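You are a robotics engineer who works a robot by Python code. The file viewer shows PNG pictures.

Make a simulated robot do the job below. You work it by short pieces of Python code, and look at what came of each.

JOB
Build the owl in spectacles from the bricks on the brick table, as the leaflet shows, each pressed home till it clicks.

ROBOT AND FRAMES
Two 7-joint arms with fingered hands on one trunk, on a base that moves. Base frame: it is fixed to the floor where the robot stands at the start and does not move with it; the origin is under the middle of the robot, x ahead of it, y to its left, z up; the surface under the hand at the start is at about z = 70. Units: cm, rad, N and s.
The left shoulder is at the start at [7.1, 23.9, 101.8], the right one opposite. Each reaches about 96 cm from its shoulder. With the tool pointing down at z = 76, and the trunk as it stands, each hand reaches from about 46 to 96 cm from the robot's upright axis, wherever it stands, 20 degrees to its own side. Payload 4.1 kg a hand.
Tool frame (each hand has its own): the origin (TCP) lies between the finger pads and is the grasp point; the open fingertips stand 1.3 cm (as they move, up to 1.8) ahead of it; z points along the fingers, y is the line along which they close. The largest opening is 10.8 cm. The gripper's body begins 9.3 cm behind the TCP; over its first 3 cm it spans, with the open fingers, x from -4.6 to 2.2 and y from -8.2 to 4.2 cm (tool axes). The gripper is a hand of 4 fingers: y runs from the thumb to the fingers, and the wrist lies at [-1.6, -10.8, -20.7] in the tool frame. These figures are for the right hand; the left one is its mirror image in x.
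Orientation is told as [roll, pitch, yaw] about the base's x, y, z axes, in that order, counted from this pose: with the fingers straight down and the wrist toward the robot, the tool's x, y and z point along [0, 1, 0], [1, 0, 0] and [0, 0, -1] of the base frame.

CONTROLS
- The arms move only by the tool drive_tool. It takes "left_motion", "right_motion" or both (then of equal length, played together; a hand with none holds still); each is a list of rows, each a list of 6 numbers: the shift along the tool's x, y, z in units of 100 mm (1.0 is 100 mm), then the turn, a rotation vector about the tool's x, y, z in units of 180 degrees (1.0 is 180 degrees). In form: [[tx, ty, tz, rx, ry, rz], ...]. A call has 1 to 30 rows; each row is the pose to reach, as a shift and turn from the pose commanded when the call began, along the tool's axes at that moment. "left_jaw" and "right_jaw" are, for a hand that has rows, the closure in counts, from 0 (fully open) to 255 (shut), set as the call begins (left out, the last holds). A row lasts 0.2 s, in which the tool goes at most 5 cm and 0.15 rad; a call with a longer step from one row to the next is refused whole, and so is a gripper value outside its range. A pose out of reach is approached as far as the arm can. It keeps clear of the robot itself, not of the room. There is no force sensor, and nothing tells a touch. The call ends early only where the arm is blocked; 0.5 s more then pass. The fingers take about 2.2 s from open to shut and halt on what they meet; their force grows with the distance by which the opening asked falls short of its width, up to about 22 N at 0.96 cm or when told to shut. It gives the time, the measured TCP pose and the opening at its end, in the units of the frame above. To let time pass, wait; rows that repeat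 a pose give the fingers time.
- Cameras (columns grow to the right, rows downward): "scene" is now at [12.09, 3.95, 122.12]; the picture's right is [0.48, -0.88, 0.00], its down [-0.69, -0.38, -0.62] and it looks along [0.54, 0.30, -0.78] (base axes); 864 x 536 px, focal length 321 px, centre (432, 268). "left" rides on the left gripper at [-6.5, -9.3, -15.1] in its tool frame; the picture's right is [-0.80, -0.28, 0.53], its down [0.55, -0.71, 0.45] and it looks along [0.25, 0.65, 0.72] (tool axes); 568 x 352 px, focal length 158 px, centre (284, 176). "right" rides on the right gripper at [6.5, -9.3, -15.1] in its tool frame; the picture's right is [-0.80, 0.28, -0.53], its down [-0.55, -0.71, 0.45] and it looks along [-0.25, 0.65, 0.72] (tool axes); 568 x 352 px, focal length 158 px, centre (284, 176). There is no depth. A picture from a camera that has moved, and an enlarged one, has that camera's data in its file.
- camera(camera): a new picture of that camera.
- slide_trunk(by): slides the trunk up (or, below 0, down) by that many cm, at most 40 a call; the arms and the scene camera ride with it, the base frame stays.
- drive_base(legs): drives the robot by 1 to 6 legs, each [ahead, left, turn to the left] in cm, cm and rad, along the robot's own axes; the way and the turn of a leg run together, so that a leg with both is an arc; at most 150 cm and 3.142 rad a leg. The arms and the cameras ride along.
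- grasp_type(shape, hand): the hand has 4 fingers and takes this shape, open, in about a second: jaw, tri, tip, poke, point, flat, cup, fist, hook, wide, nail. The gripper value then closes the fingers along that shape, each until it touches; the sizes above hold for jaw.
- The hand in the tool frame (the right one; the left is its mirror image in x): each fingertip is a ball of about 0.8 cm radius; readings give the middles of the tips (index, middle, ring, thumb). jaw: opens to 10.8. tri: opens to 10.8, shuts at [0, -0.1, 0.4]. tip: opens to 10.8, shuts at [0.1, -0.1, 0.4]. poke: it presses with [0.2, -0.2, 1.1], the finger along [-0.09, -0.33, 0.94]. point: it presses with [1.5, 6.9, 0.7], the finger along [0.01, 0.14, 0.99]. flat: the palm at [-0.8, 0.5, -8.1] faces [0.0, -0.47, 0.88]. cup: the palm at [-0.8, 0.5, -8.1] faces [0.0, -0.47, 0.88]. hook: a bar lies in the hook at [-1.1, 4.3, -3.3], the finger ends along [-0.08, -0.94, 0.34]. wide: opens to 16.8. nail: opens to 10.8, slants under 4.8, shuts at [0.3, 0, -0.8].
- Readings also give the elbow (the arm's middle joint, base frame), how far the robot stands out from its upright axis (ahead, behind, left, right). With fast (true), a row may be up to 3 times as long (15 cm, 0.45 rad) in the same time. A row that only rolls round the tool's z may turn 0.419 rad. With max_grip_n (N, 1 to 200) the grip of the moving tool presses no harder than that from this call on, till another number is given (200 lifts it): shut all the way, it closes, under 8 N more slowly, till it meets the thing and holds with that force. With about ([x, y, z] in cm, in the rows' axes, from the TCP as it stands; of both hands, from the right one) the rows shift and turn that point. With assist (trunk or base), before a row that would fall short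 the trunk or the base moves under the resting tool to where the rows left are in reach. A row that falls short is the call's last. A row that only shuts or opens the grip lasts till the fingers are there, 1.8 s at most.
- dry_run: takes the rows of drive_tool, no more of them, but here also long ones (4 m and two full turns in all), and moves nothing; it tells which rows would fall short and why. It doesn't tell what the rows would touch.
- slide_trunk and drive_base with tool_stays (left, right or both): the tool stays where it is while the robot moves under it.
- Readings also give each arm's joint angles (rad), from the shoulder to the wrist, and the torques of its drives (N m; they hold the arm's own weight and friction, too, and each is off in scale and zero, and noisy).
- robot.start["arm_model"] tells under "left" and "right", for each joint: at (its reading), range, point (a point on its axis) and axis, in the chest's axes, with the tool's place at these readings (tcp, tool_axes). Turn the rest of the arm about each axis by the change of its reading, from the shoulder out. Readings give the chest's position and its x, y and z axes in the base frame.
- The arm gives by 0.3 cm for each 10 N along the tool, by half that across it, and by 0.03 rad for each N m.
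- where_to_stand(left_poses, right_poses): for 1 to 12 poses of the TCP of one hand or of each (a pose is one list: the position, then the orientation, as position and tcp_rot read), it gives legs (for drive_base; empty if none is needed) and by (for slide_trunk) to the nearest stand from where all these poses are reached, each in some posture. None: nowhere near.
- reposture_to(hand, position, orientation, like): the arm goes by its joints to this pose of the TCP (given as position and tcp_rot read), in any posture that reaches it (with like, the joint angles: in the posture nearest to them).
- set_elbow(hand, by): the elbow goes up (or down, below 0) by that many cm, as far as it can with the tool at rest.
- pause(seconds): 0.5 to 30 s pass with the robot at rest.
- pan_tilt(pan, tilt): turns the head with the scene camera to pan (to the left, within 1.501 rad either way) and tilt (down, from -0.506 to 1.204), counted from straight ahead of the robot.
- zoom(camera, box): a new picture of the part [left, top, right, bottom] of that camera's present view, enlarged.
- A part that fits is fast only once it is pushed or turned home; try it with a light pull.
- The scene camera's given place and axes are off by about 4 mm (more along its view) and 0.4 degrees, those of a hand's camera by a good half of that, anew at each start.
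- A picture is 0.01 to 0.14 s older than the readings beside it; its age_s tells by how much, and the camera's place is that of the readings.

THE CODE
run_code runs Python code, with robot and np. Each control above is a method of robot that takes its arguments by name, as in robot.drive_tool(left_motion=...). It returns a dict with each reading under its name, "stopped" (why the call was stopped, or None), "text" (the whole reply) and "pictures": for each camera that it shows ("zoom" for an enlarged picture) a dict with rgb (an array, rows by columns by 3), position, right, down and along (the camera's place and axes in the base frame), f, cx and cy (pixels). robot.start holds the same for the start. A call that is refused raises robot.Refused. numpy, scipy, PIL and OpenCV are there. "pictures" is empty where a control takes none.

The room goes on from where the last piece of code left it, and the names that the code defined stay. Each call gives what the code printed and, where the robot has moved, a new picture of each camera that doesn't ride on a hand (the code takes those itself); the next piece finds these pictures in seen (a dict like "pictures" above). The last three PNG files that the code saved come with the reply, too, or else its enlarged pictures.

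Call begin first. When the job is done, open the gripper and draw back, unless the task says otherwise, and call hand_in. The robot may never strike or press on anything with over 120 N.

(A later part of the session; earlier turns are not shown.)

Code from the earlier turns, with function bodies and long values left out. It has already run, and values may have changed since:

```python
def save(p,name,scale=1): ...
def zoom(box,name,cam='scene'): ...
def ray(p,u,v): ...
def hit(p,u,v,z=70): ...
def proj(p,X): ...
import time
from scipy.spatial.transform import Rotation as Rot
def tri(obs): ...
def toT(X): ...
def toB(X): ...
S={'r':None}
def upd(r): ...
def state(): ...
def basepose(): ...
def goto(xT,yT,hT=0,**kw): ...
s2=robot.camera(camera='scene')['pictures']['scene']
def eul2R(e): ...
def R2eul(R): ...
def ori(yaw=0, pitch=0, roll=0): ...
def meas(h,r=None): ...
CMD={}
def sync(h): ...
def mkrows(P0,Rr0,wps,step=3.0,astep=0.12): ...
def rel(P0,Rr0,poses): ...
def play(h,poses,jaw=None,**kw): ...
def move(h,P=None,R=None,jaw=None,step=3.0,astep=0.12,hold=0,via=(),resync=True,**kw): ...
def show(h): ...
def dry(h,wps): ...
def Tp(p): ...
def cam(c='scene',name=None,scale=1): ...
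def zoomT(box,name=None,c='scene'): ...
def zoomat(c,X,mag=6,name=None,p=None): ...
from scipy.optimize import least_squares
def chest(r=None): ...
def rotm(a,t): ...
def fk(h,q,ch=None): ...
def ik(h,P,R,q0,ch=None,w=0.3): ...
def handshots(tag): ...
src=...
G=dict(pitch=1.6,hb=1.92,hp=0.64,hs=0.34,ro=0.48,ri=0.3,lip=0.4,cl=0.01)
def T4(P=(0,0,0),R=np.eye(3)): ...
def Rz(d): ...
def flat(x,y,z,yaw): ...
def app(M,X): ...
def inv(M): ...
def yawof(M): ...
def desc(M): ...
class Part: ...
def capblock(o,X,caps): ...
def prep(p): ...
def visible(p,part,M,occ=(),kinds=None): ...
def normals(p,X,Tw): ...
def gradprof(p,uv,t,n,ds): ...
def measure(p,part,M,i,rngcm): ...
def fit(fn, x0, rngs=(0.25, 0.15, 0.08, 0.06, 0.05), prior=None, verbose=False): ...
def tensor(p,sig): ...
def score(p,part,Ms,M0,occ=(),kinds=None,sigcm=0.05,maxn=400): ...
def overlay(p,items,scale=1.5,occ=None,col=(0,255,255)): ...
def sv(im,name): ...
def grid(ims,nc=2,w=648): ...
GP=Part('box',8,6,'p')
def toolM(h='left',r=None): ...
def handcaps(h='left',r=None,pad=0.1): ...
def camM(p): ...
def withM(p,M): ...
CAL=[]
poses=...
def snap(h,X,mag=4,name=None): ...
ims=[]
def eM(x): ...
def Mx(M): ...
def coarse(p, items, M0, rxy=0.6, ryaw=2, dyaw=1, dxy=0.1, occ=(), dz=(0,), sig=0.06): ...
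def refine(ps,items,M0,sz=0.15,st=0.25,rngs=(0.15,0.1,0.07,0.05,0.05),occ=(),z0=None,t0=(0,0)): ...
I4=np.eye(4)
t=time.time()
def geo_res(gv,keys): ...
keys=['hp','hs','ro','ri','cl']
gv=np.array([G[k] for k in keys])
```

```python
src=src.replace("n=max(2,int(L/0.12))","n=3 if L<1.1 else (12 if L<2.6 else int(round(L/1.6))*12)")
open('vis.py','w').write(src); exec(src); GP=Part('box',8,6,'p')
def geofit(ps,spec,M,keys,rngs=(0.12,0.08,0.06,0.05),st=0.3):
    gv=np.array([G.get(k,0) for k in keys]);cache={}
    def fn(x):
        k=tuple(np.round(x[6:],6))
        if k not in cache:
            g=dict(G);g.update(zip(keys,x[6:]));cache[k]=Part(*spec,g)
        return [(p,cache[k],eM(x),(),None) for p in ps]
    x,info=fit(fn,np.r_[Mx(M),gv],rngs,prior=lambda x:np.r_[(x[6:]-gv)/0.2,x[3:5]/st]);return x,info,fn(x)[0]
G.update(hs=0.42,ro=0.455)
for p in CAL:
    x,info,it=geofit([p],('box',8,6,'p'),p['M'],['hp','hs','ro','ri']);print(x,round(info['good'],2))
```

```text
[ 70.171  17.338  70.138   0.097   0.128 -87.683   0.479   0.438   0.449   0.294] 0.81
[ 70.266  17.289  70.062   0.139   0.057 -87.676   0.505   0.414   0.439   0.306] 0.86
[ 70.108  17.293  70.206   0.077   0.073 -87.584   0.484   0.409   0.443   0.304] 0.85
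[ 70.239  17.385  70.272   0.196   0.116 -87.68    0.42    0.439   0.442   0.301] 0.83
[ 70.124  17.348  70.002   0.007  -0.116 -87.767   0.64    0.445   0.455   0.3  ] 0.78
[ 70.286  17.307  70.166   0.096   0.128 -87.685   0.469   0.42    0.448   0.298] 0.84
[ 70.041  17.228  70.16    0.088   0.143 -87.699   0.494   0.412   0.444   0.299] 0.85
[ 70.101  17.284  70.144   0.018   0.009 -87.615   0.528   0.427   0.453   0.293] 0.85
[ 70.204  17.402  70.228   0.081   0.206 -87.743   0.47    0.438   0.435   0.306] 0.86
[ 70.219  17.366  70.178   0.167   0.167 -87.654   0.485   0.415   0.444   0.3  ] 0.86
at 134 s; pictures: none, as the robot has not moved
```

```python
G.update(hs=0.43,ro=0.445,ri=0.3)
GP=Part('box',8,6,0.49); ZT=70.15
s2T=Tp(s2)
LOC={}
for n,uv in dict(win1=(349,253),tan22=(351,275),p34a=(383,264),b22a=(386,290),b22b=(411,284),sla=(358,306),slb=(330,321),beak=(325,344),w18=(347,351),w14a=(398,334),win2=(377,388),b26=(412,379),blka=(464,393),ora=(433,308),w14b=(463,240),tan24=(488,258),slc=(546,244),p38=(582,246),p34b=(542,262),sld=(589,262),orb=(617,269)).items():
    LOC[n]=hit(s2T,*uv,z=71.3)[:2]; print(n,LOC[n].round(1),end='; ')
move('left',(66,26,79),ori(0,-15),hold=2)
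ims=[];PI={}
for n,spec in dict(ora=('box',2,3,'p'),b22b=('box',2,2,'b'),tan24=('box',4,2,'b'),w14a=('box',4,1,'b')).items():
    p=snap('left',np.r_[LOC[n],71],6);PI[n]=p
    part=Part(*spec);M,sc=coarse(p,[(part,I4)],flat(*LOC[n],ZT,0),1.2,90,6,0.2,sig=0.12)
    M,sc=coarse(p,[(part,I4)],M,0.3,4,2,0.1)
    M,info=refine(p,[(part,I4)],M)
    x,info,it=geofit([p],spec,M,['hp' if spec[3]=='p' else 'hb','hs']);print(n,x,round(info['good'],2),round(sc,2))
    ims.append(overlay(p,[(it[1],it[2])],1.14))
sv(grid(ims),'a.png')
```

```text
win1 [77.7 49.7]; tan22 [68.7 47.8]; p34a [73.1 37.9]; b22a [63.1 36.1]; b22b [65.3 28.4]; sla [57.5 44.1]; slb [52.6 51.6]; beak [45.5 51.7]; w18 [43.5 45.3]; w14a [48.5 31.5]; win2 [33.6 36.1]; b26 [35.9 27.2]; blka [32.3 13.8]; ora [56.8 21.6]; w14b [83.3 11. ]; tan24 [75.5  3.2]; slc [ 81.5 -17.4]; p38 [ 80.5 -29.6]; p34b [ 73.8 -14.5]; sld [ 73.7 -30. ]; orb [ 70.9 -38.3]; ora [ 56.794  21.907  70.014   0.031  -0.035 -22.527   0.545   0.424] 0.91 0.47
b22b [65.236 28.931 69.823  0.07   0.047 -3.021  1.925  0.401] 0.91 0.39
tan24 [74.816  3.505 69.971  0.019 -0.055 28.048  1.891  0.414] 0.86 0.4
Traceback (most recent call last):
  File "code21", line 13, in <module>
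    M,sc=coarse(p,[(part,I4)],M,0.3,4,2,0.1)
         ~~~~~~^^^^^^^^^^^^^^^^^^^^^^^^^^^^^
  File "code19", line 8, in coarse
    Mc=M0@T4(R=Rz(yw));Ms=[T4((a,b,c))@Mc for a in g for b in g for c in dz]
       ~~^~~~~~~~~~~~~
ValueError: matmul: Input operand 0 does not have enough dimensions (has 0, gufunc core with signature (n?,k),(k,m?)->(n?,m?) requires 1)
at 135 s; pictures: scene, 160_zoom.png, 162_zoom.png, 164_zoom.png
```

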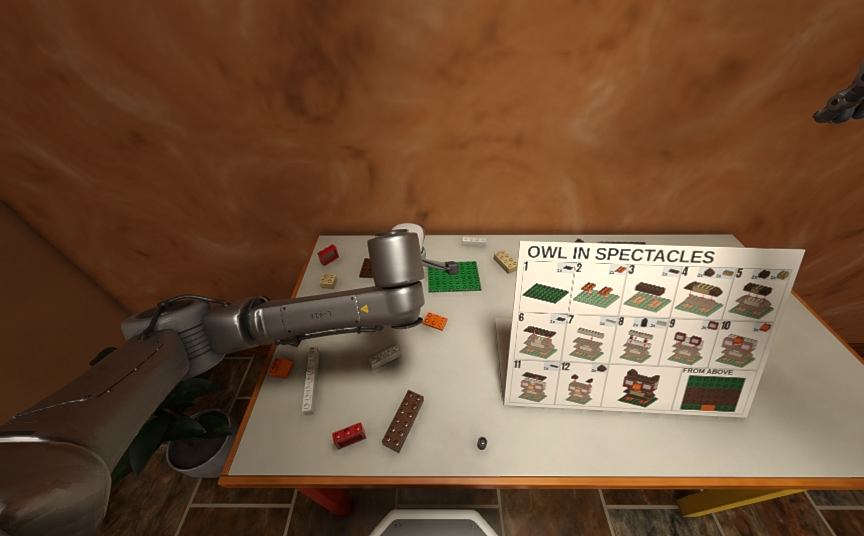

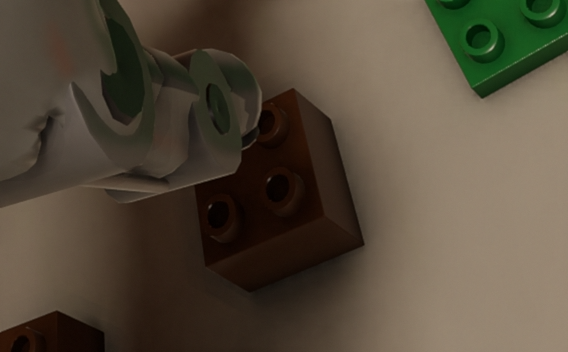

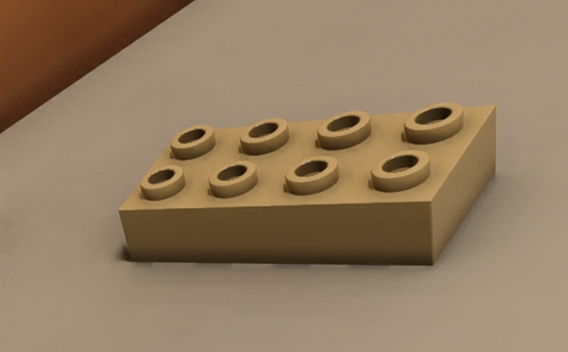

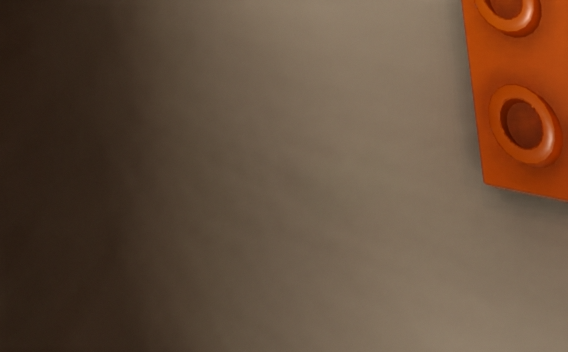

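```python
def find(p,part,xy,rxy=1.2,ryaw=90,y0=0,z=None):
    M,sc=coarse(p,[(part,I4)],flat(xy[0],xy[1],ZT if z is None else z,y0),rxy,ryaw,6,0.2,sig=0.12)
    M,sc=coarse(p,[(part,I4)],M,0.3,4,2,0.1)
    M,info=refine(p,[(part,I4)],M); info['sc']=sc
    return M,info
ZT=70.0
ims=[]
for n,spec,keys in [('p34b',('box',4,3,'p'),['hp','hs']),('slc',('slope',2,2,'b'),['lip','hb']),('p38',('box',8,3,'p'),['hp','hs'])]:
    p=snap('left',np.r_[LOC[n],71],6);PI[n]=p
    try:
        M,info=find(p,Part(*spec),LOC[n],ryaw=180 if spec[0]=='slope' else 90)
        x,info,it=geofit([p],spec,M,keys);print(n,x,round(info['good'],2))
        ims.append(overlay(p,[(it[1],it[2])],1.14))
    except Exception as e: print(n,e); ims.append(p['rgb'])
p=snap('left',[68,15,70.5],6);M,info=refine(p,[(GP,I4)],coarse(p,[(GP,I4)],flat(70.2,17.35,70.1,-87.7),0.5,0)[0])
x,info,it=geofit([p],('box',8,6,'p'),M,['hp','hs']);print('green',x,info['good']);ims.append(overlay(p,[(it[1],it[2])],1.14))
sv(grid(ims),'a.png')
ps=cam('scene');zoomat('scene',[63,18,70.5],6,'b.png',p=ps);
```

```text
p34b [ 73.643 -14.932  69.718   0.     -0.01  -83.757   0.606   0.424] 0.93
slc [ 80.552 -17.229  70.036   0.034   0.025 -43.804   0.437   1.865] 0.72
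p38 [ 80.268 -29.395  70.004  -0.      0.     88.719   0.64    0.43 ] 1.0
green [ 70.242  17.278  70.123  -0.059   0.061 -87.716   0.668   0.311] 0.7879563164330478
at 135 s; pictures: a.png, b.png
```

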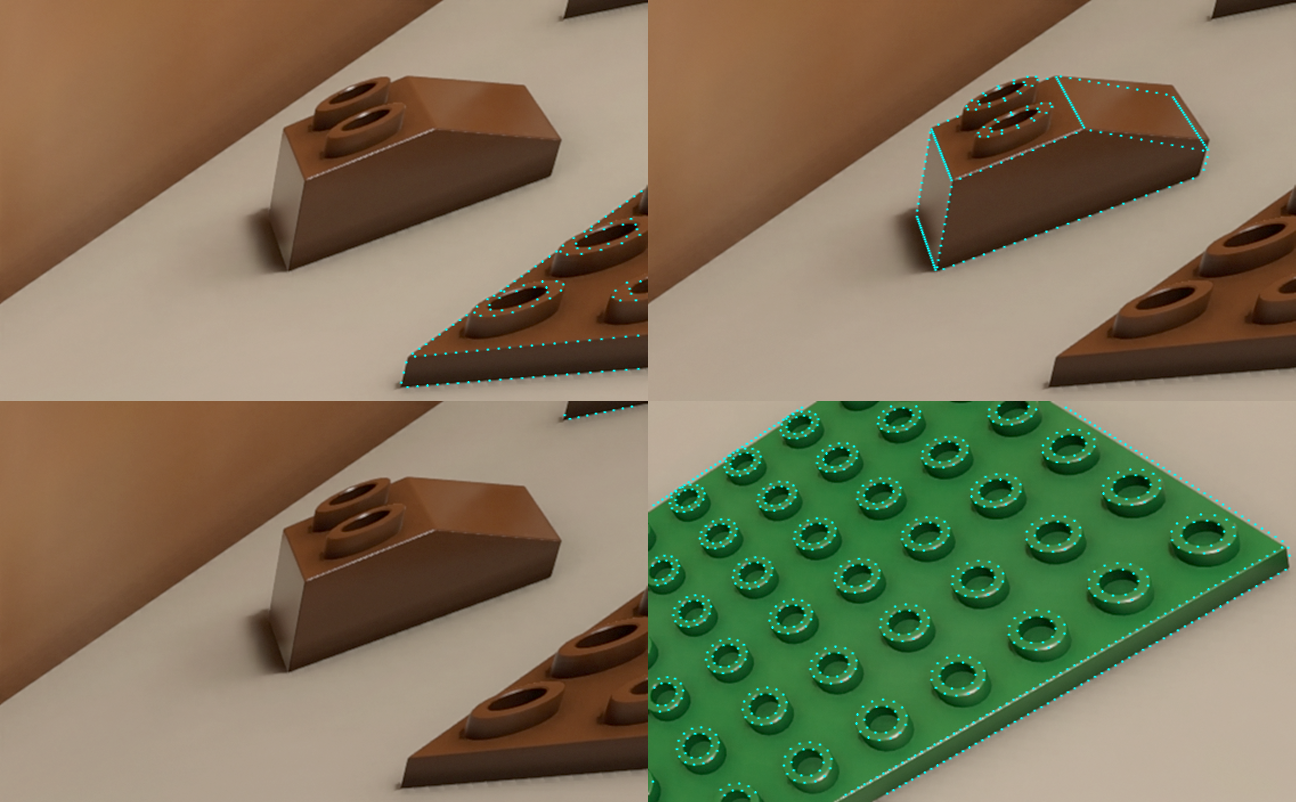

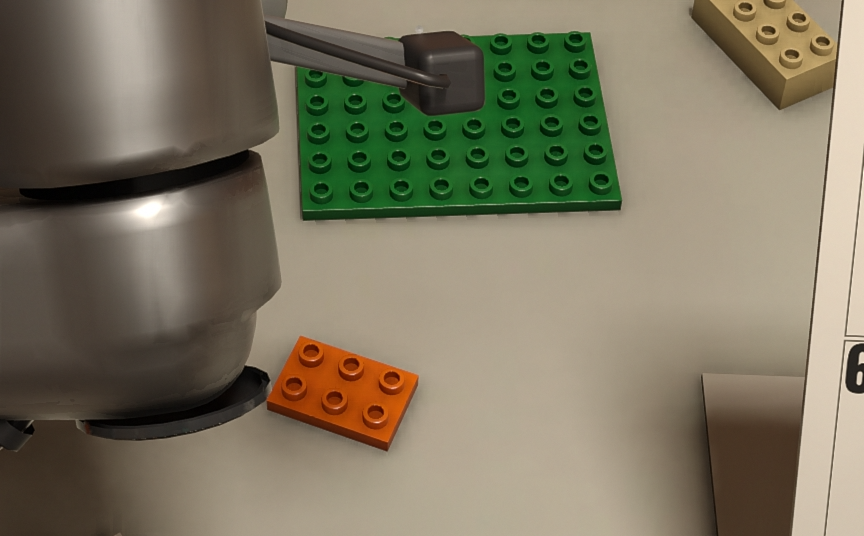

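```python
G.update(hs=0.42,lip=0.62,hp=0.62)
GP=Part('box',8,6,0.56)
for p in CAL:
    p['M'],info=refine(p,[(GP,I4)],p['M'],0.3,0.5,rngs=(0.12,0.08,0.05,0.05))
def Mlog(M): return np.r_[M[:3,3],np.degrees(Rot.from_matrix(M[:3,:3]).as_rotvec())]
def Mexp(x): return T4(x[:3],Rot.from_rotvec(np.radians(x[3:6])).as_matrix())
Xs=[inv(p['tool'])@camM(p) for p in CAL]
Xn=T4(np.mean([x[:3,3] for x in Xs],0),Rot.from_matrix([x[:3,:3] for x in Xs]).mean().as_matrix()); print('nominal',desc(Xn))
def hres(v,use):
    Mt=flat(*v[:4]);X=Xn@Mexp(v[4:10]);o=[]
    for p in CAL:
        tool=p['tool'] if use==0 else camM(p)@inv(Xn)
        pred=tool@X@inv(camM(p))@p['M']
        e=Mlog(inv(Mt)@pred);o.append(e/np.array([.07,.07,.07,.2,.2,.2]))
    return np.r_[np.concatenate(o),v[4:7]/0.25,v[7:10]/0.25]
for use in (0,1):
    o=least_squares(hres,[70.2,17.3,70.1,-87.7,0,0,0,0,0,0],args=(use,));print(o.x,(o.fun[:60].reshape(10,6)*[.07,.07,.07,.2,.2,.2]).std(0))
    if use==0: XL=Xn@Mexp(o.x[4:10]);GM=flat(*o.x[:4])
print(desc(XL))
# small steps
move('left',(72,22,76),ori(0),hold=2)
P0=CMD['left'][0].copy();ref=None
for d in [(0,0,0),(0.05,0,0),(0.1,0,0),(0.2,0,0),(0.1,0,0),(0,0,0),(0,0.05,0),(0,0.1,0),(0,0.2,0),(0,0,0),(0,0,-0.5),(0,0,-1),(0,0,-2),(0,0,0)]:
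    move('left',P0+d,resync=False,hold=1)
    p=snap('left',[70.3,17.4,70.9],4)
    M,info=refine(p,[(GP,I4)],coarse(p,[(GP,I4)],GM,0.4,0)[0],0.3,0.5)
    tv=GM@inv(M)@camM(p)@inv(XL)
    print(d,'vis',(tv[:3,3]-P0-d).round(3),np.degrees(R2eul(tv[:3,:3])).round(2),'read',(p['tool'][:3,3]-P0-d).round(2),np.degrees(R2eul(p['tool'][:3,:3])).round(2))
sv(overlay(p,[(GP,M)]),'a.png')
```

```text
nominal pos [ -6.347  -9.365 -15.186] rpy [  31.88  -32.16 -160.47]
[ 70.223  17.163  69.918 -87.644   0.102  -0.041   0.161  -0.052   0.123  -0.083] [0.058 0.064 0.054 0.108 0.128 0.064]
[ 70.18   17.342  69.964 -87.628  -0.009   0.067   0.107  -0.067   0.136  -0.107] [0.044 0.07  0.042 0.086 0.103 0.06 ]
pos [ -6.411  -9.26  -15.034] rpy [  31.84  -32.01 -160.48]
(0, 0, 0) vis [-0.134 -0.074 -0.184] [-0.19  0.21  0.07] read [-0.2  -0.07 -0.15] [-0.17  0.23  0.11]
(0.05, 0, 0) vis [-0.053 -0.134 -0.106] [-0.2   0.18  0.08] read [ 0.   -0.13 -0.04] [-0.17  0.23  0.11]
(0.1, 0, 0) vis [-0.003 -0.067 -0.112] [-0.37  0.45  0.19] read [ 0.   -0.02 -0.  ] [-0.06  0.17  0.17]
(0.2, 0, 0) vis [-0.033 -0.077 -0.032] [-0.21  0.21  0.08] read [-0.18 -0.1  -0.11] [-0.06  0.29  0.11]
(0.1, 0, 0) vis [-0.036 -0.046 -0.139] [-0.19  0.22  0.1 ] read [-0.   -0.06 -0.02] [-0.06  0.29  0.11]
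(0, 0, 0) vis [ 0.065 -0.046 -0.138] [-0.2   0.21  0.09] read [ 0.1  -0.06 -0.01] [-0.06  0.29  0.11]
(0, 0.05, 0) vis [ 0.05  -0.09  -0.036] [-0.21  0.2   0.08] read [ 0.01  0.02 -0.03] [-0.06  0.29  0.11]
(0, 0.1, 0) vis [ 0.055 -0.132 -0.033] [-0.19  0.19  0.09] read [ 0.02 -0.02 -0.03] [-0.06  0.29  0.11]
(0, 0.2, 0) vis [-0.063 -0.004 -0.018] [-0.2   0.18  0.08] read [-0.13 -0.03  0.04] [-0.06  0.29  0.11]
(0, 0, 0) vis [-0.011 -0.025 -0.046] [-0.19  0.2   0.08] read [-0.03  0.02  0.01] [-0.06  0.29  0.11]
(0, 0, -0.5) vis [-0.029  0.011 -0.001] [-0.19  0.17  0.09] read [-0.1  -0.01  0.05] [-0.06  0.29  0.11]
(0, 0, -1) vis [-0.047 -0.089 -0.147] [-0.22  0.2   0.05] read [-0.05 -0.05 -0.1 ] [-0.17  0.29  0.11]
(0, 0, -2) vis [-0.061 -0.041 -0.085] [-0.17  0.25  0.12] read [-0.01 -0.1  -0.07] [-0.06  0.4   0.11]
(0, 0, 0) vis [ 0.04  -0.    -0.048] [-0.21  0.16  0.07] read [ 0.04 -0.08 -0.  ] [-0.06  0.29  0.11]
at 144 s; pictures: scene, a.png
```

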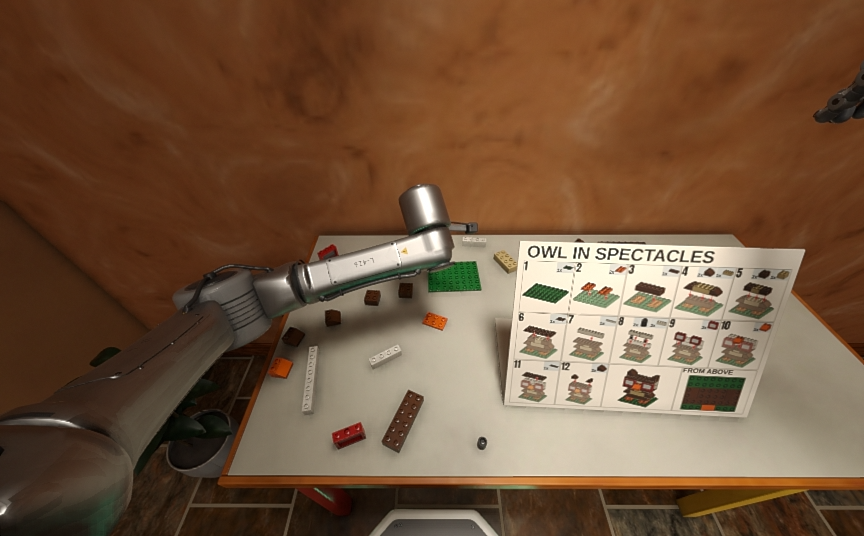

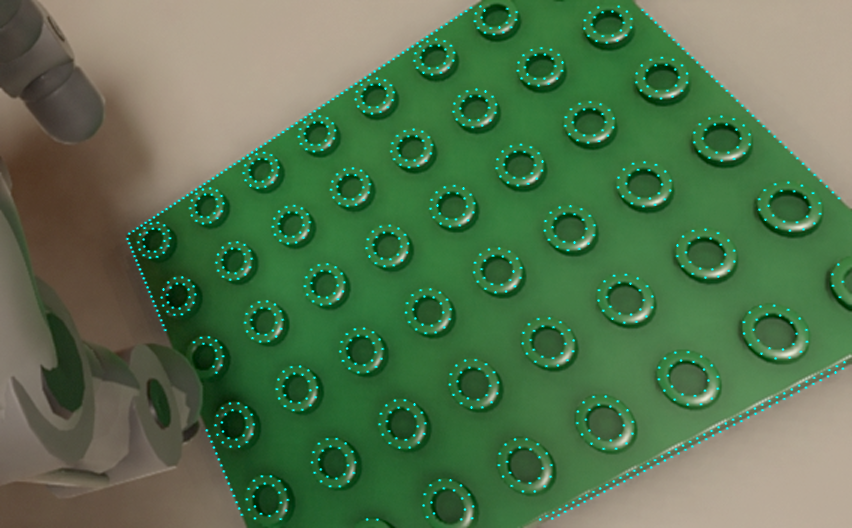

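```python
G.update(hs=0.42,lip=0.62,hp=0.62,hb=1.9)
ZT=69.93
GP=Part('box',8,6,0.6); keep=GP.K!=3
for a in ['P','T','N1','N2','K']: setattr(GP,a,getattr(GP,a)[keep])
def cell(i0,j0,ni,nj,z,rot=0): return flat((i0+ni/2-4)*1.6,(j0+nj/2-3)*1.6,z,rot)
PT=dict(o23=Part('box',2,3,'p'),b26=Part('box',6,2,'b'),b24=Part('box',4,2,'b'),b22=Part('box',2,2,'b'),sl=Part('slope',2,2,'b'),p34=Part('box',4,3,'p'),b18=Part('box',8,1,'b'),b14=Part('box',4,1,'b'),rnd=Part('round',1,1,'b'),win=Part('box',3,1,3.82),p38=Part('box',8,3,'p'))
z1=0.64;z2=z1+1.92;z3=z2+1.92;z4=z3+1.92;z5=z4+0.64;z6=z5+1.92;z7=z6+1.92;z8=z7+0.64
# slope local: low side toward -Y.  rot -90: low side toward -X (left); rot +90: toward +X (right)
PLAN=dict(footL=('o23',cell(1,1,2,3,0)),footR=('o23',cell(5,1,2,3,0)),body=('b26',cell(1,2,6,2,z1)),
 belly=('b24',cell(2,2,4,2,z2)),wingL=('sl',cell(0,2,2,2,z2,-90)),wingR=('sl',cell(6,2,2,2,z2,90)),
 chest=('b22',cell(3,2,2,2,z3)),shL=('b22',cell(1,2,2,2,z3)),shR=('b22',cell(5,2,2,2,z3)),
 chinL=('p34',cell(0,1,4,3,z4)),chinR=('p34',cell(4,1,4,3,z4)),back=('b18',cell(0,3,8,1,z5)),
 eyeL=('rnd',cell(1,2,1,1,z5)),eyeR=('rnd',cell(6,2,1,1,z5)),backL=('b14',cell(0,3,4,1,z6)),backR=('b14',cell(4,3,4,1,z6)),
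 winL=('win',cell(0,1,3,1,z5)),winR=('win',cell(5,1,3,1,z5)),beak=('sl',cell(3,0,2,2,z5)),top=('p38',cell(0,1,8,3,z7)),
 earL=('sl',cell(0,2,2,2,z8,90)),earR=('sl',cell(6,2,2,2,z8,-90)))
DONE=[]
def build(): return [(GP,T4((0,0,-0.6)))]+[(PT[PLAN[n][0]],PLAN[n][1]) for n in DONE]
BM=GM@T4((0,0,0.56)); BM[2,3]=ZT+0.6
def hview(X,mag=5,name=None):
    p=snap('left',X,mag,name); return withM(p,p['tool']@XL)
def sview(X,mag=6,name=None):
    p=zoomat('scene',X,mag,name); p['caps']=handcaps('left'); return p
def J(w): return float(np.clip(255*(1-w/10.75),0,255))
def shape(sh,h='left'): upd(robot.grasp_type(shape=sh,hand=h))
def mv(P=None,R=None,**kw):
    kw.setdefault('resync',False); return move('left',P,R,**kw)
def dmv(d,**kw): return mv(CMD['left'][0]+np.array(d,float),**kw)
def lag():
    P,R=meas('left'); return P-CMD['left'][0]
mv((60,24,80),ori(-22.5),resync=True); shape('tri'); mv((56.8,21.9,75),ori(-22.5),jaw=J(4.8),hold=5)
p=hview([56.8,21.9,70.5],5); M,info=find(p,PT['o23'],(56.8,21.9),0.8,6,-22.5); print(desc(M),info); OM=M
ps=sview([56.8,21.9,72])
sv(grid([overlay(p,[(PT['o23'],M)]),overlay(ps,[(PT['o23'],M)],1)]),'a.png'); show('left')
```

```text
pos [56.845 21.744 69.804] rpy [  0.02   0.04 -22.21] {'n': 286, 'good': 0.8828888377838732, 'rms': 0.014320429832394262, 'sd': array([0.039, 0.01 , 0.068, 0.238, 0.24 , 0.335]), 'sc': np.float64(0.6163894328600453)}
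left T [56.71 21.89 74.84] rpy [  0.1  -0.2 -22.7] w 4.81 elbow [40. 60. 88.] q [ 0.83  0.56 -1.18  2.15  0.39 -1.49  1.17]
at 149 s; pictures: scene, a.png
```

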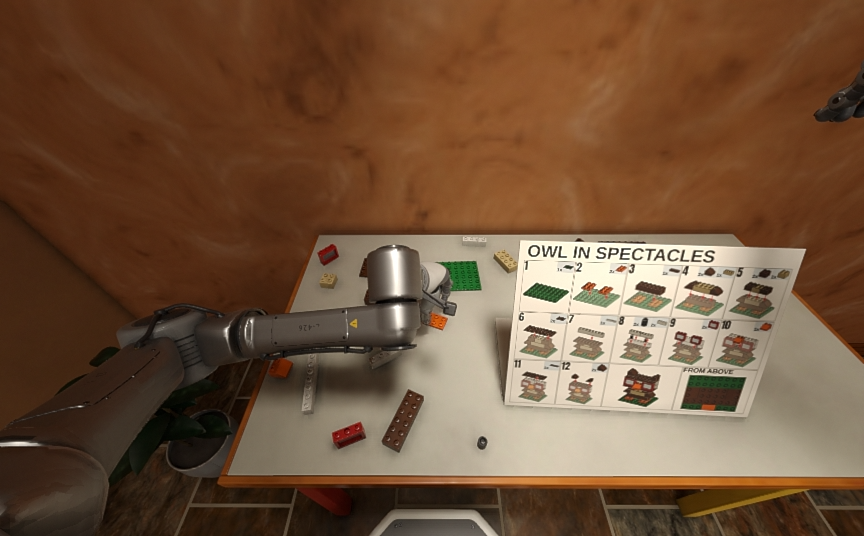

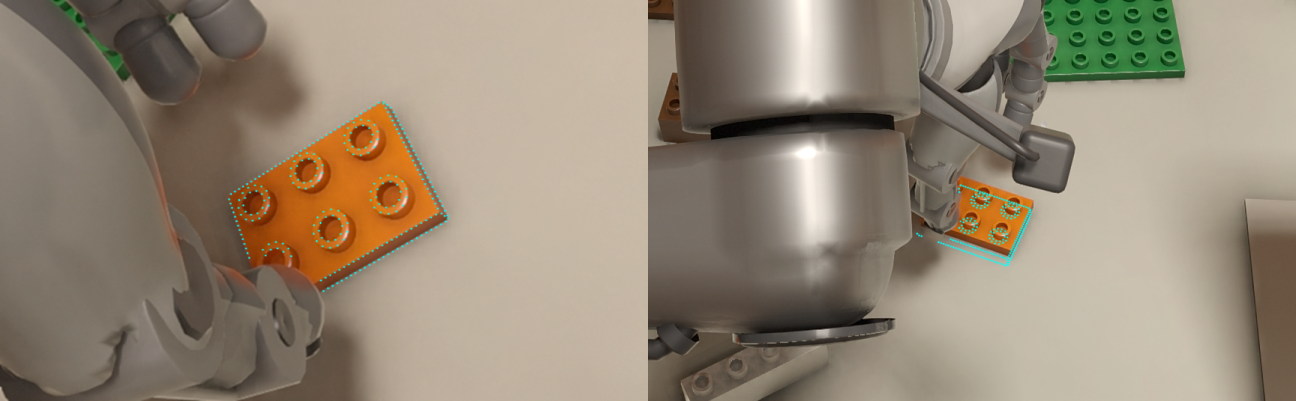

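```python
mv((56.87,21.76,72.2),ori(-22.3),jaw=J(4.2),step=1.5,hold=2)
for z in [71.7,71.4,71.25,71.1,70.95]:
    mv((56.87,21.76,z),hold=1); r=S['r']; print(z,lag().round(2),r['left_fingertips'],r['left_joint torques'])
p=hview([56.8,21.9,70.5],6); M,info=refine(p,[(PT['o23'],I4)],coarse(p,[(PT['o23'],I4)],OM,0.4,2)[0]); print(desc(M),info['good'],desc(inv(p['tool'])@M))
ps=sview([56.8,21.9,71],9)
sv(grid([overlay(p,[(PT['o23'],M)]),ps['rgb']]),'a.png')
```

```text
71.7 [-0.06 -0.01 -0.15] [[-0.93, 2.93, 0.34], [0.94, 2.83, 0.47], [2.68, -0.75, -6.02], [0.22, -2.92, 0.32]] [19.11, 1.92, 9.63, 5.32, -2.15, 0.45, 0.15]
71.4 [ 0.01 -0.1  -0.09] [[-0.93, 2.93, 0.34], [0.94, 2.83, 0.47], [2.68, -0.75, -6.02], [0.22, -2.92, 0.32]] [18.96, 1.94, 10.03, 5.57, -2.18, 0.39, 0.13]
71.25 [-0.13  0.05  0.06] [[-0.93, 2.93, 0.34], [0.94, 2.83, 0.47], [2.68, -0.75, -6.02], [0.22, -2.92, 0.32]] [17.96, 1.83, 8.58, 4.49, -1.5, 0.22, 0.11]
71.1 [-0.14  0.05  0.23] [[-0.93, 2.93, 0.34], [0.97, 2.97, 0.48], [2.68, -0.75, -6.02], [0.22, -2.92, 0.32]] [16.26, 1.65, 6.9, 3.8, -0.75, -0.17, -0.01]
70.95 [0.03 0.03 0.32] [[-0.81, 2.85, 0.4], [0.97, 2.97, 0.48], [2.68, -0.75, -6.02], [0.18, -2.94, 0.27]] [15.48, 2.03, 6.19, 2.94, -0.43, -0.25, 0.0]
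pos [56.903 21.87  69.755] rpy [  0.01   0.02 -22.24] 0.8209598364760566 pos [ 0.075 -0.028  1.515] rpy [179.96   0.09  90.  ]
at 153 s; pictures: scene, a.png
```

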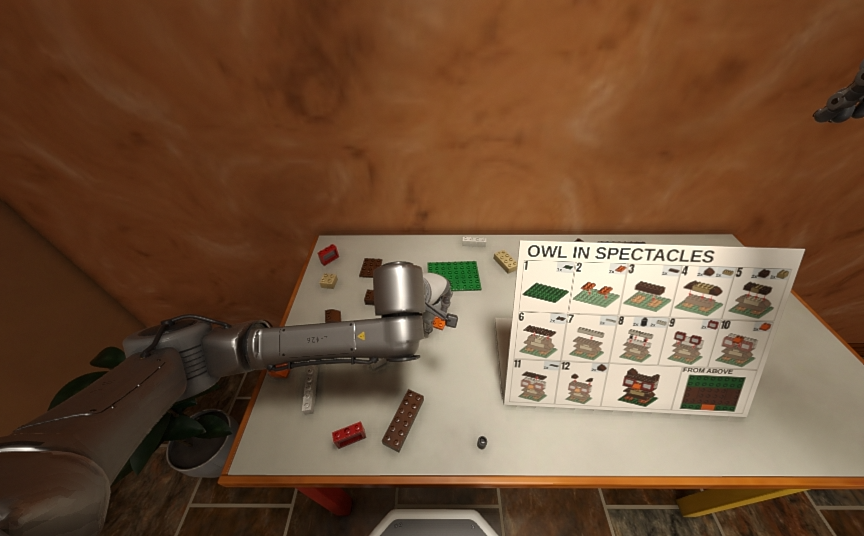

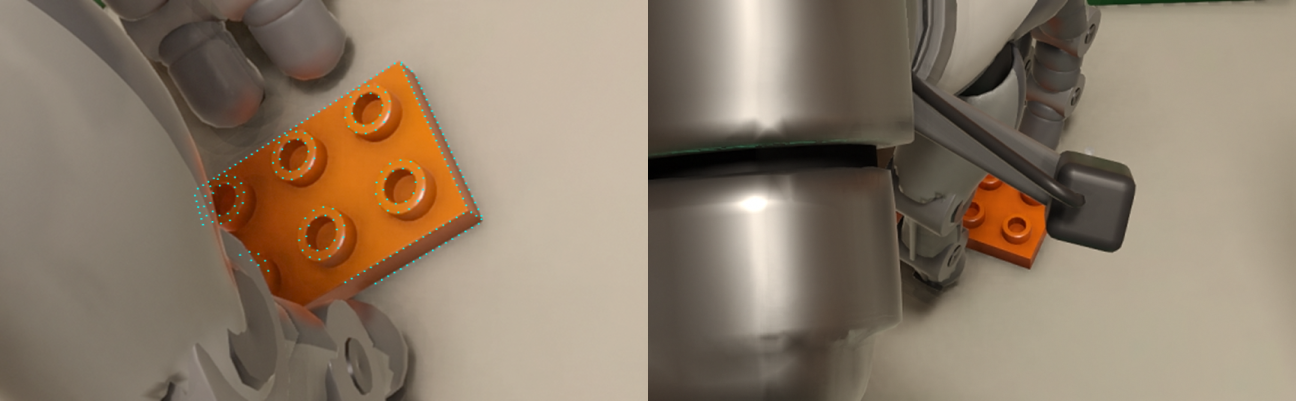

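```python
XL[2,3]-=0.18; ZT=70.0; BM[2,3]=70.64
def jac(h='left'):
    q=np.array(S['r'][h+'_joint angles']);P=fk(h,q)[0]
    return np.stack([(fk(h,q+1e-4*e)[0]-P)/1e-4 for e in np.eye(7)],1)/100
def tare(h='left'): S['tau']=np.array(S['r'][h+'_joint torques'])
def force(h='left'):
    d=np.array(S['r'][h+'_joint torques'])-S['tau'];sg=np.array([.6,.5,.5,.35,.15,.12,.08])
    return -np.linalg.lstsq(jac(h).T/sg[:,None],d/sg,rcond=None)[0]
S['tau']=np.array([19.03,1.93,9.83,5.45,-2.16,0.42,0.14]); print('force now',force())
mv((56.87,21.8,71.42),hold=1); print(lag(),force())
mv(jaw=255,hold=8,max_grip_n=10); r=S['r']; print(r['left_width'],r['left_fingertips'],lag(),force())
def inhand(part,H0,mag=6,sz=0.25,st=4,rxy=0.3,dz=(0,)):
    T=toolM(); p=hview((T@H0)[:3,3]+[0,0,part.h/2],mag); M0=p['tool']@H0
    M,sc=coarse(p,[(part,I4)],M0,rxy,2,2,dz=dz); M,info=refine(p,[(part,I4)],M,sz,st,z0=M0[2,3],t0=Mx(M0)[3:5])
    return inv(p['tool'])@M,M,p,info
H0=inv(toolM())@flat(56.87,21.8,ZT,-22.3)
H,M,p,info=inhand(PT['o23'],H0);print(desc(H),desc(M),info['good']); ims=[overlay(p,[(PT['o23'],M)])]
dmv((0,0,3),step=0.8,hold=1); r=S['r']; print(r['left_width'],r['left_fingertips'])
H,M,p,info=inhand(PT['o23'],H);print(desc(H),desc(M),info['good']); ims.append(overlay(p,[(PT['o23'],M)]))
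sv(grid(ims),'a.png')
```

```text
force now [ 0.739 -0.314  9.845]
[-0.033  0.009 -0.05 ] [-0.785  0.233  0.672]
2.39 [[-0.9, 1.87, 0.41], [0.86, 1.89, 0.35], [2.71, -0.6, -6.68], [0.1, -1.99, 0.31]] [-0.04   0.053  0.09 ] [-0.341  0.87   5.444]
pos [-0.054  0.025  1.553] rpy [-179.65   -0.16   89.74] pos [56.839 21.795 69.957] rpy [  0.47  -0.07 -22.09] 0.8839165706412383
0.24 [[-0.85, 0.92, 0.47], [0.88, 0.79, 0.44], [2.83, -0.73, -6.03], [-0.13, -0.94, 0.32]]
pos [0.256 0.302 1.557] rpy [-179.66    0.21   89.37] pos [57.137 22.231 72.654] rpy [  0.45  -0.38 -21.71] 0.23575981589809258
at 158 s; pictures: scene, a.png
```

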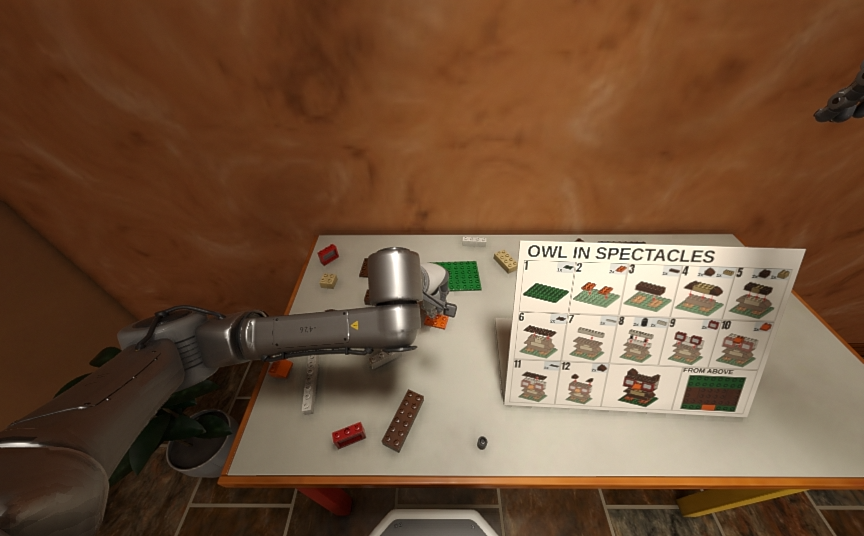

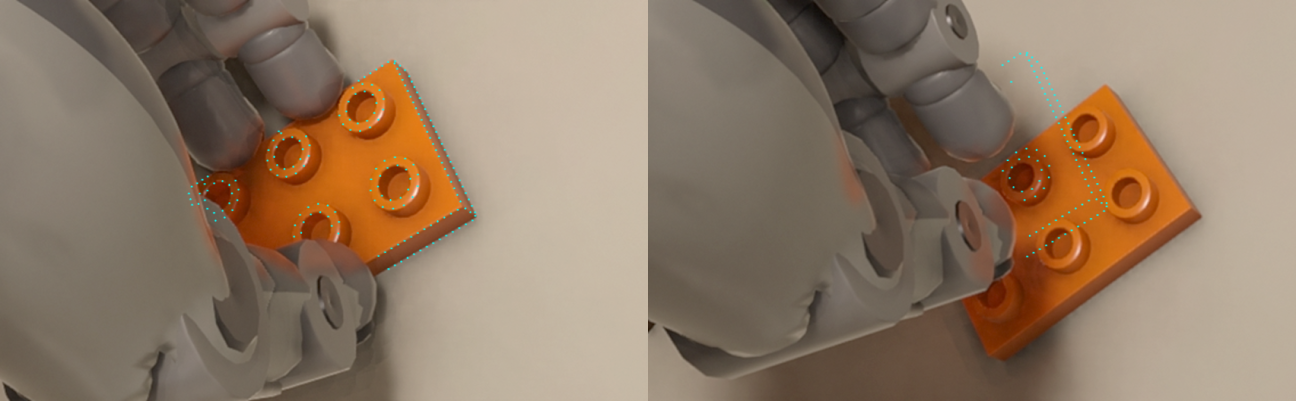

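```python
dmv((0,0,1.5),jaw=J(6),hold=3,max_grip_n=5); shape('nail'); mv(jaw=J(4.3),hold=6)
p=hview([56.9,21.8,70.5],5); M,info=find(p,PT['o23'],(56.87,21.8),0.8,12,-22.3); print(desc(M),info['good']); OM=M
yw=yawof(M); c=M[:3,3]
def touchdown(zstart,zmin,fmax=2.5,dz=0.12,verbose=True):
    P=CMD['left'][0].copy();P[2]=zstart;mv(P,step=1.2,hold=1);tare()
    while P[2]>zmin:
        P[2]-=dz;mv(P);F=force()
        if verbose: print(' z %.2f'%P[2],'lag',lag().round(2),'F',F.round(1))
        if F[2]>fmax: break
    return P[2]
mv((c[0],c[1],72),ori(yw),step=1.5)
touchdown(70.6,69.7)
r=S['r'];print(r['left_width'],r['left_fingertips'])
p=hview([56.9,21.8,70.5],6);ims=[p['rgb']]
mv(jaw=255,hold=8,max_grip_n=5); r=S['r']; print(r['left_width'],r['left_fingertips'],lag(),force())
H0=inv(toolM())@flat(c[0],c[1],ZT,yw)
H,M,p,info=inhand(PT['o23'],H0);print(desc(H),desc(M),info['good']); ims.append(overlay(p,[(PT['o23'],M)]))
dmv((0,0,3),step=0.8,hold=1); r=S['r']; print(r['left_width'],r['left_fingertips'])
H,M,p,info=inhand(PT['o23'],H);print(desc(H),desc(M),info['good']); ims.append(overlay(p,[(PT['o23'],M)]))
ims.append(sview(M[:3,3],9)['rgb'])
sv(grid(ims),'a.png')
```

```text
pos [56.814 21.507 69.97 ] rpy [  0.03   0.   -15.48] 0.8626980404032656
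 z 70.48 lag [-0.04  0.11 -0.08] F [-0.6 -0.   0.3]
 z 70.36 lag [0.04 0.16 0.  ] F [-0.3 -0.4  0.7]
 z 70.24 lag [-0.09  0.18 -0.06] F [ 0.7 -0.5 -0.3]
 z 70.12 lag [-0.17  0.07 -0.04] F [ 1.4 -0.8  1. ]
 z 70.00 lag [-0.17  0.08  0.04] F [ 2.7 -1.3  3.5]
4.33 [[-0.04, 2.91, -0.79], [0.85, -0.43, -5.12], [2.67, -0.75, -5.95], [0.13, -2.85, -0.89]]
2.76 [[-0.17, 2.06, -0.79], [0.96, -0.27, -6.15], [2.71, -0.58, -6.88], [-0.08, -2.12, -0.95]] [-0.14  0.06  0.04] [1.369 0.974 4.408]
pos [-0.009  0.115  0.082] rpy [-179.86   -0.53   89.81] pos [56.783 21.527 69.958] rpy [  0.43   0.3  -15.68] 0.8022217282266244
2.57 [[-0.22, 2.03, -0.83], [0.96, -0.27, -6.15], [2.71, -0.58, -6.88], [-0.06, -1.97, -0.85]]
pos [-0.021  0.094  0.326] rpy [-173.38   -2.63   90.61] pos [56.647 21.496 72.664] rpy [  6.97   2.4  -16.52] 0.7122994195624018
at 172 s; pictures: scene, a.png
```

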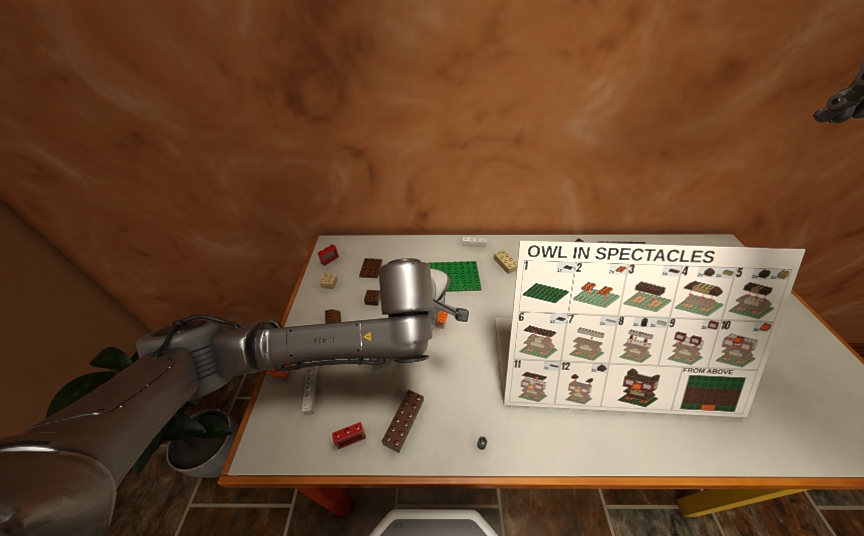

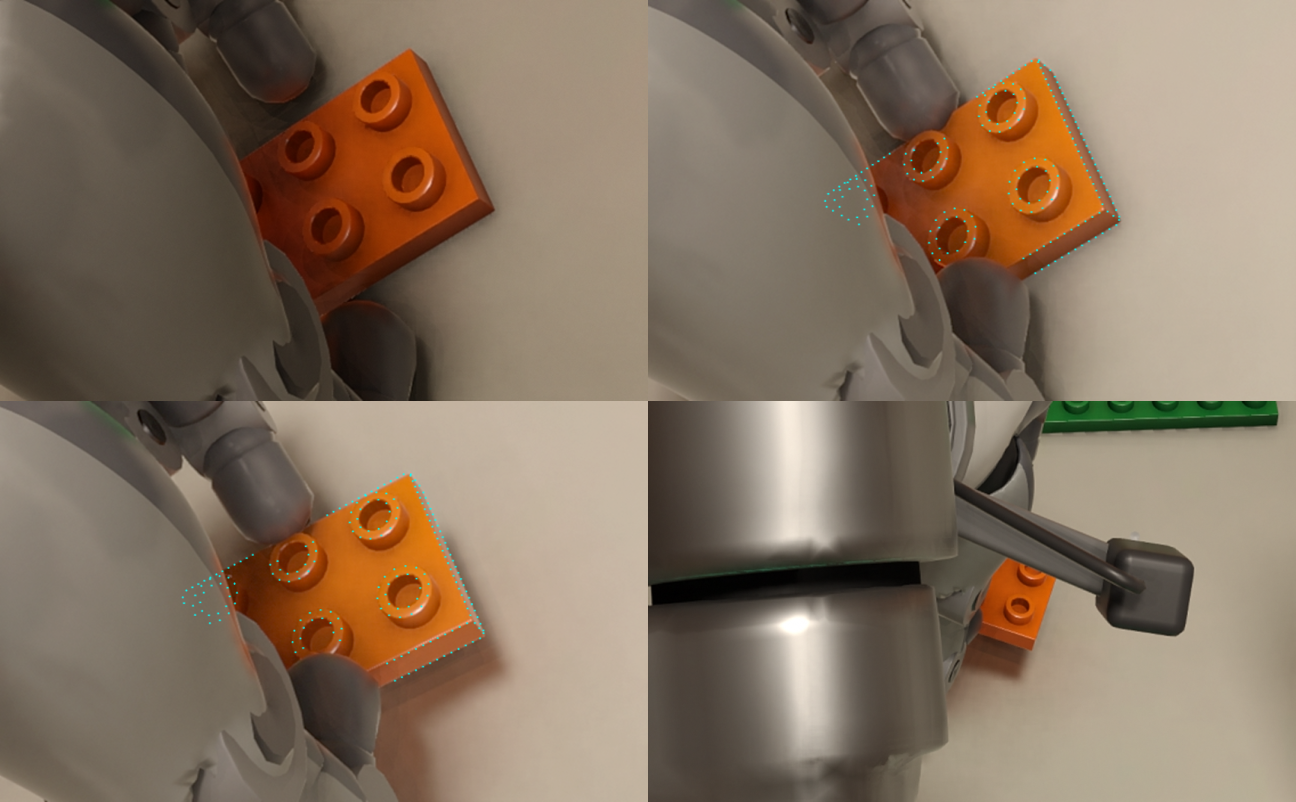

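```python
def findbuild(p,rxy=0.5,ryaw=0,occ=(),M0=None,sz=0.15,st=0.2):
    M0=BM if M0 is None else M0
    M,sc=coarse(p,build(),M0,rxy,ryaw,1,occ=occ); M,info=refine(p,build(),M,sz,st,occ=occ,z0=M0[2,3]); info['sc']=sc
    return M,info
tg=BM@PLAN['footL'][1]; print(desc(tg))
mv(tg[:3,3]+[0,0,2.5],ori(yawof(tg)),step=1.2,astep=0.07,hold=1); r=S['r']; print(r['left_width'],r['left_fingertips']); show('left')
part=PT['o23']
H,M,p,info=inhand(part,H);print('H',desc(H),'M',desc(M),info['good'])
pw=hview(M[:3,3]+[0,0,-1],3.5); B,info=findbuild(pw,occ=[(part,M)]);print('B',desc(B),info['good'])
ps=sview(tg[:3,3]+[0,-2,1],7)
B2,sc=coarse(ps,build(),B,0.7,0,occ=[(part,M)]);B2,info=refine(ps,build(),B2,0.1,0.2,occ=[(part,M)]);print('B2',desc(B2),info['good'])
sv(grid([overlay(p,[(part,M)]),overlay(pw,[(part,M,(255,255,0))]+[(q,B@m) for q,m in build()])]),'a.png')
sv(overlay(ps,[(part,B2@inv(B)@M,(255,255,0))]+[(q,B2@m) for q,m in build()],1.4),'b.png')
```

```text
pos [69.292 20.327 70.64 ] rpy [  0.     0.   -87.64]
2.56 [[-0.22, 2.03, -0.83], [0.96, -0.27, -6.15], [2.71, -0.58, -6.88], [-0.06, -1.97, -0.85]]
left T [69.28 20.56 73.03] rpy [  0.    0.2 -88.1] w 2.56 elbow [ 47.  56. 100.] q [ 1.19  0.56 -1.22  1.45  1.63 -0.91 -0.57]
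H pos [-0.002  0.115  0.38 ] rpy [-171.3    -2.65   90.67] M pos [69.278 20.444 72.65 ] rpy [  8.69   2.88 -88.73] 0.7781734477351521
B pos [70.213 17.214 70.671] rpy [ -0.     0.04 -87.74] 0.6383495240220061
B2 pos [70.547 16.956 70.889] rpy [  0.23  -0.2  -87.66] 0.8181578435062439
at 176 s; pictures: scene, a.png, b.png
```

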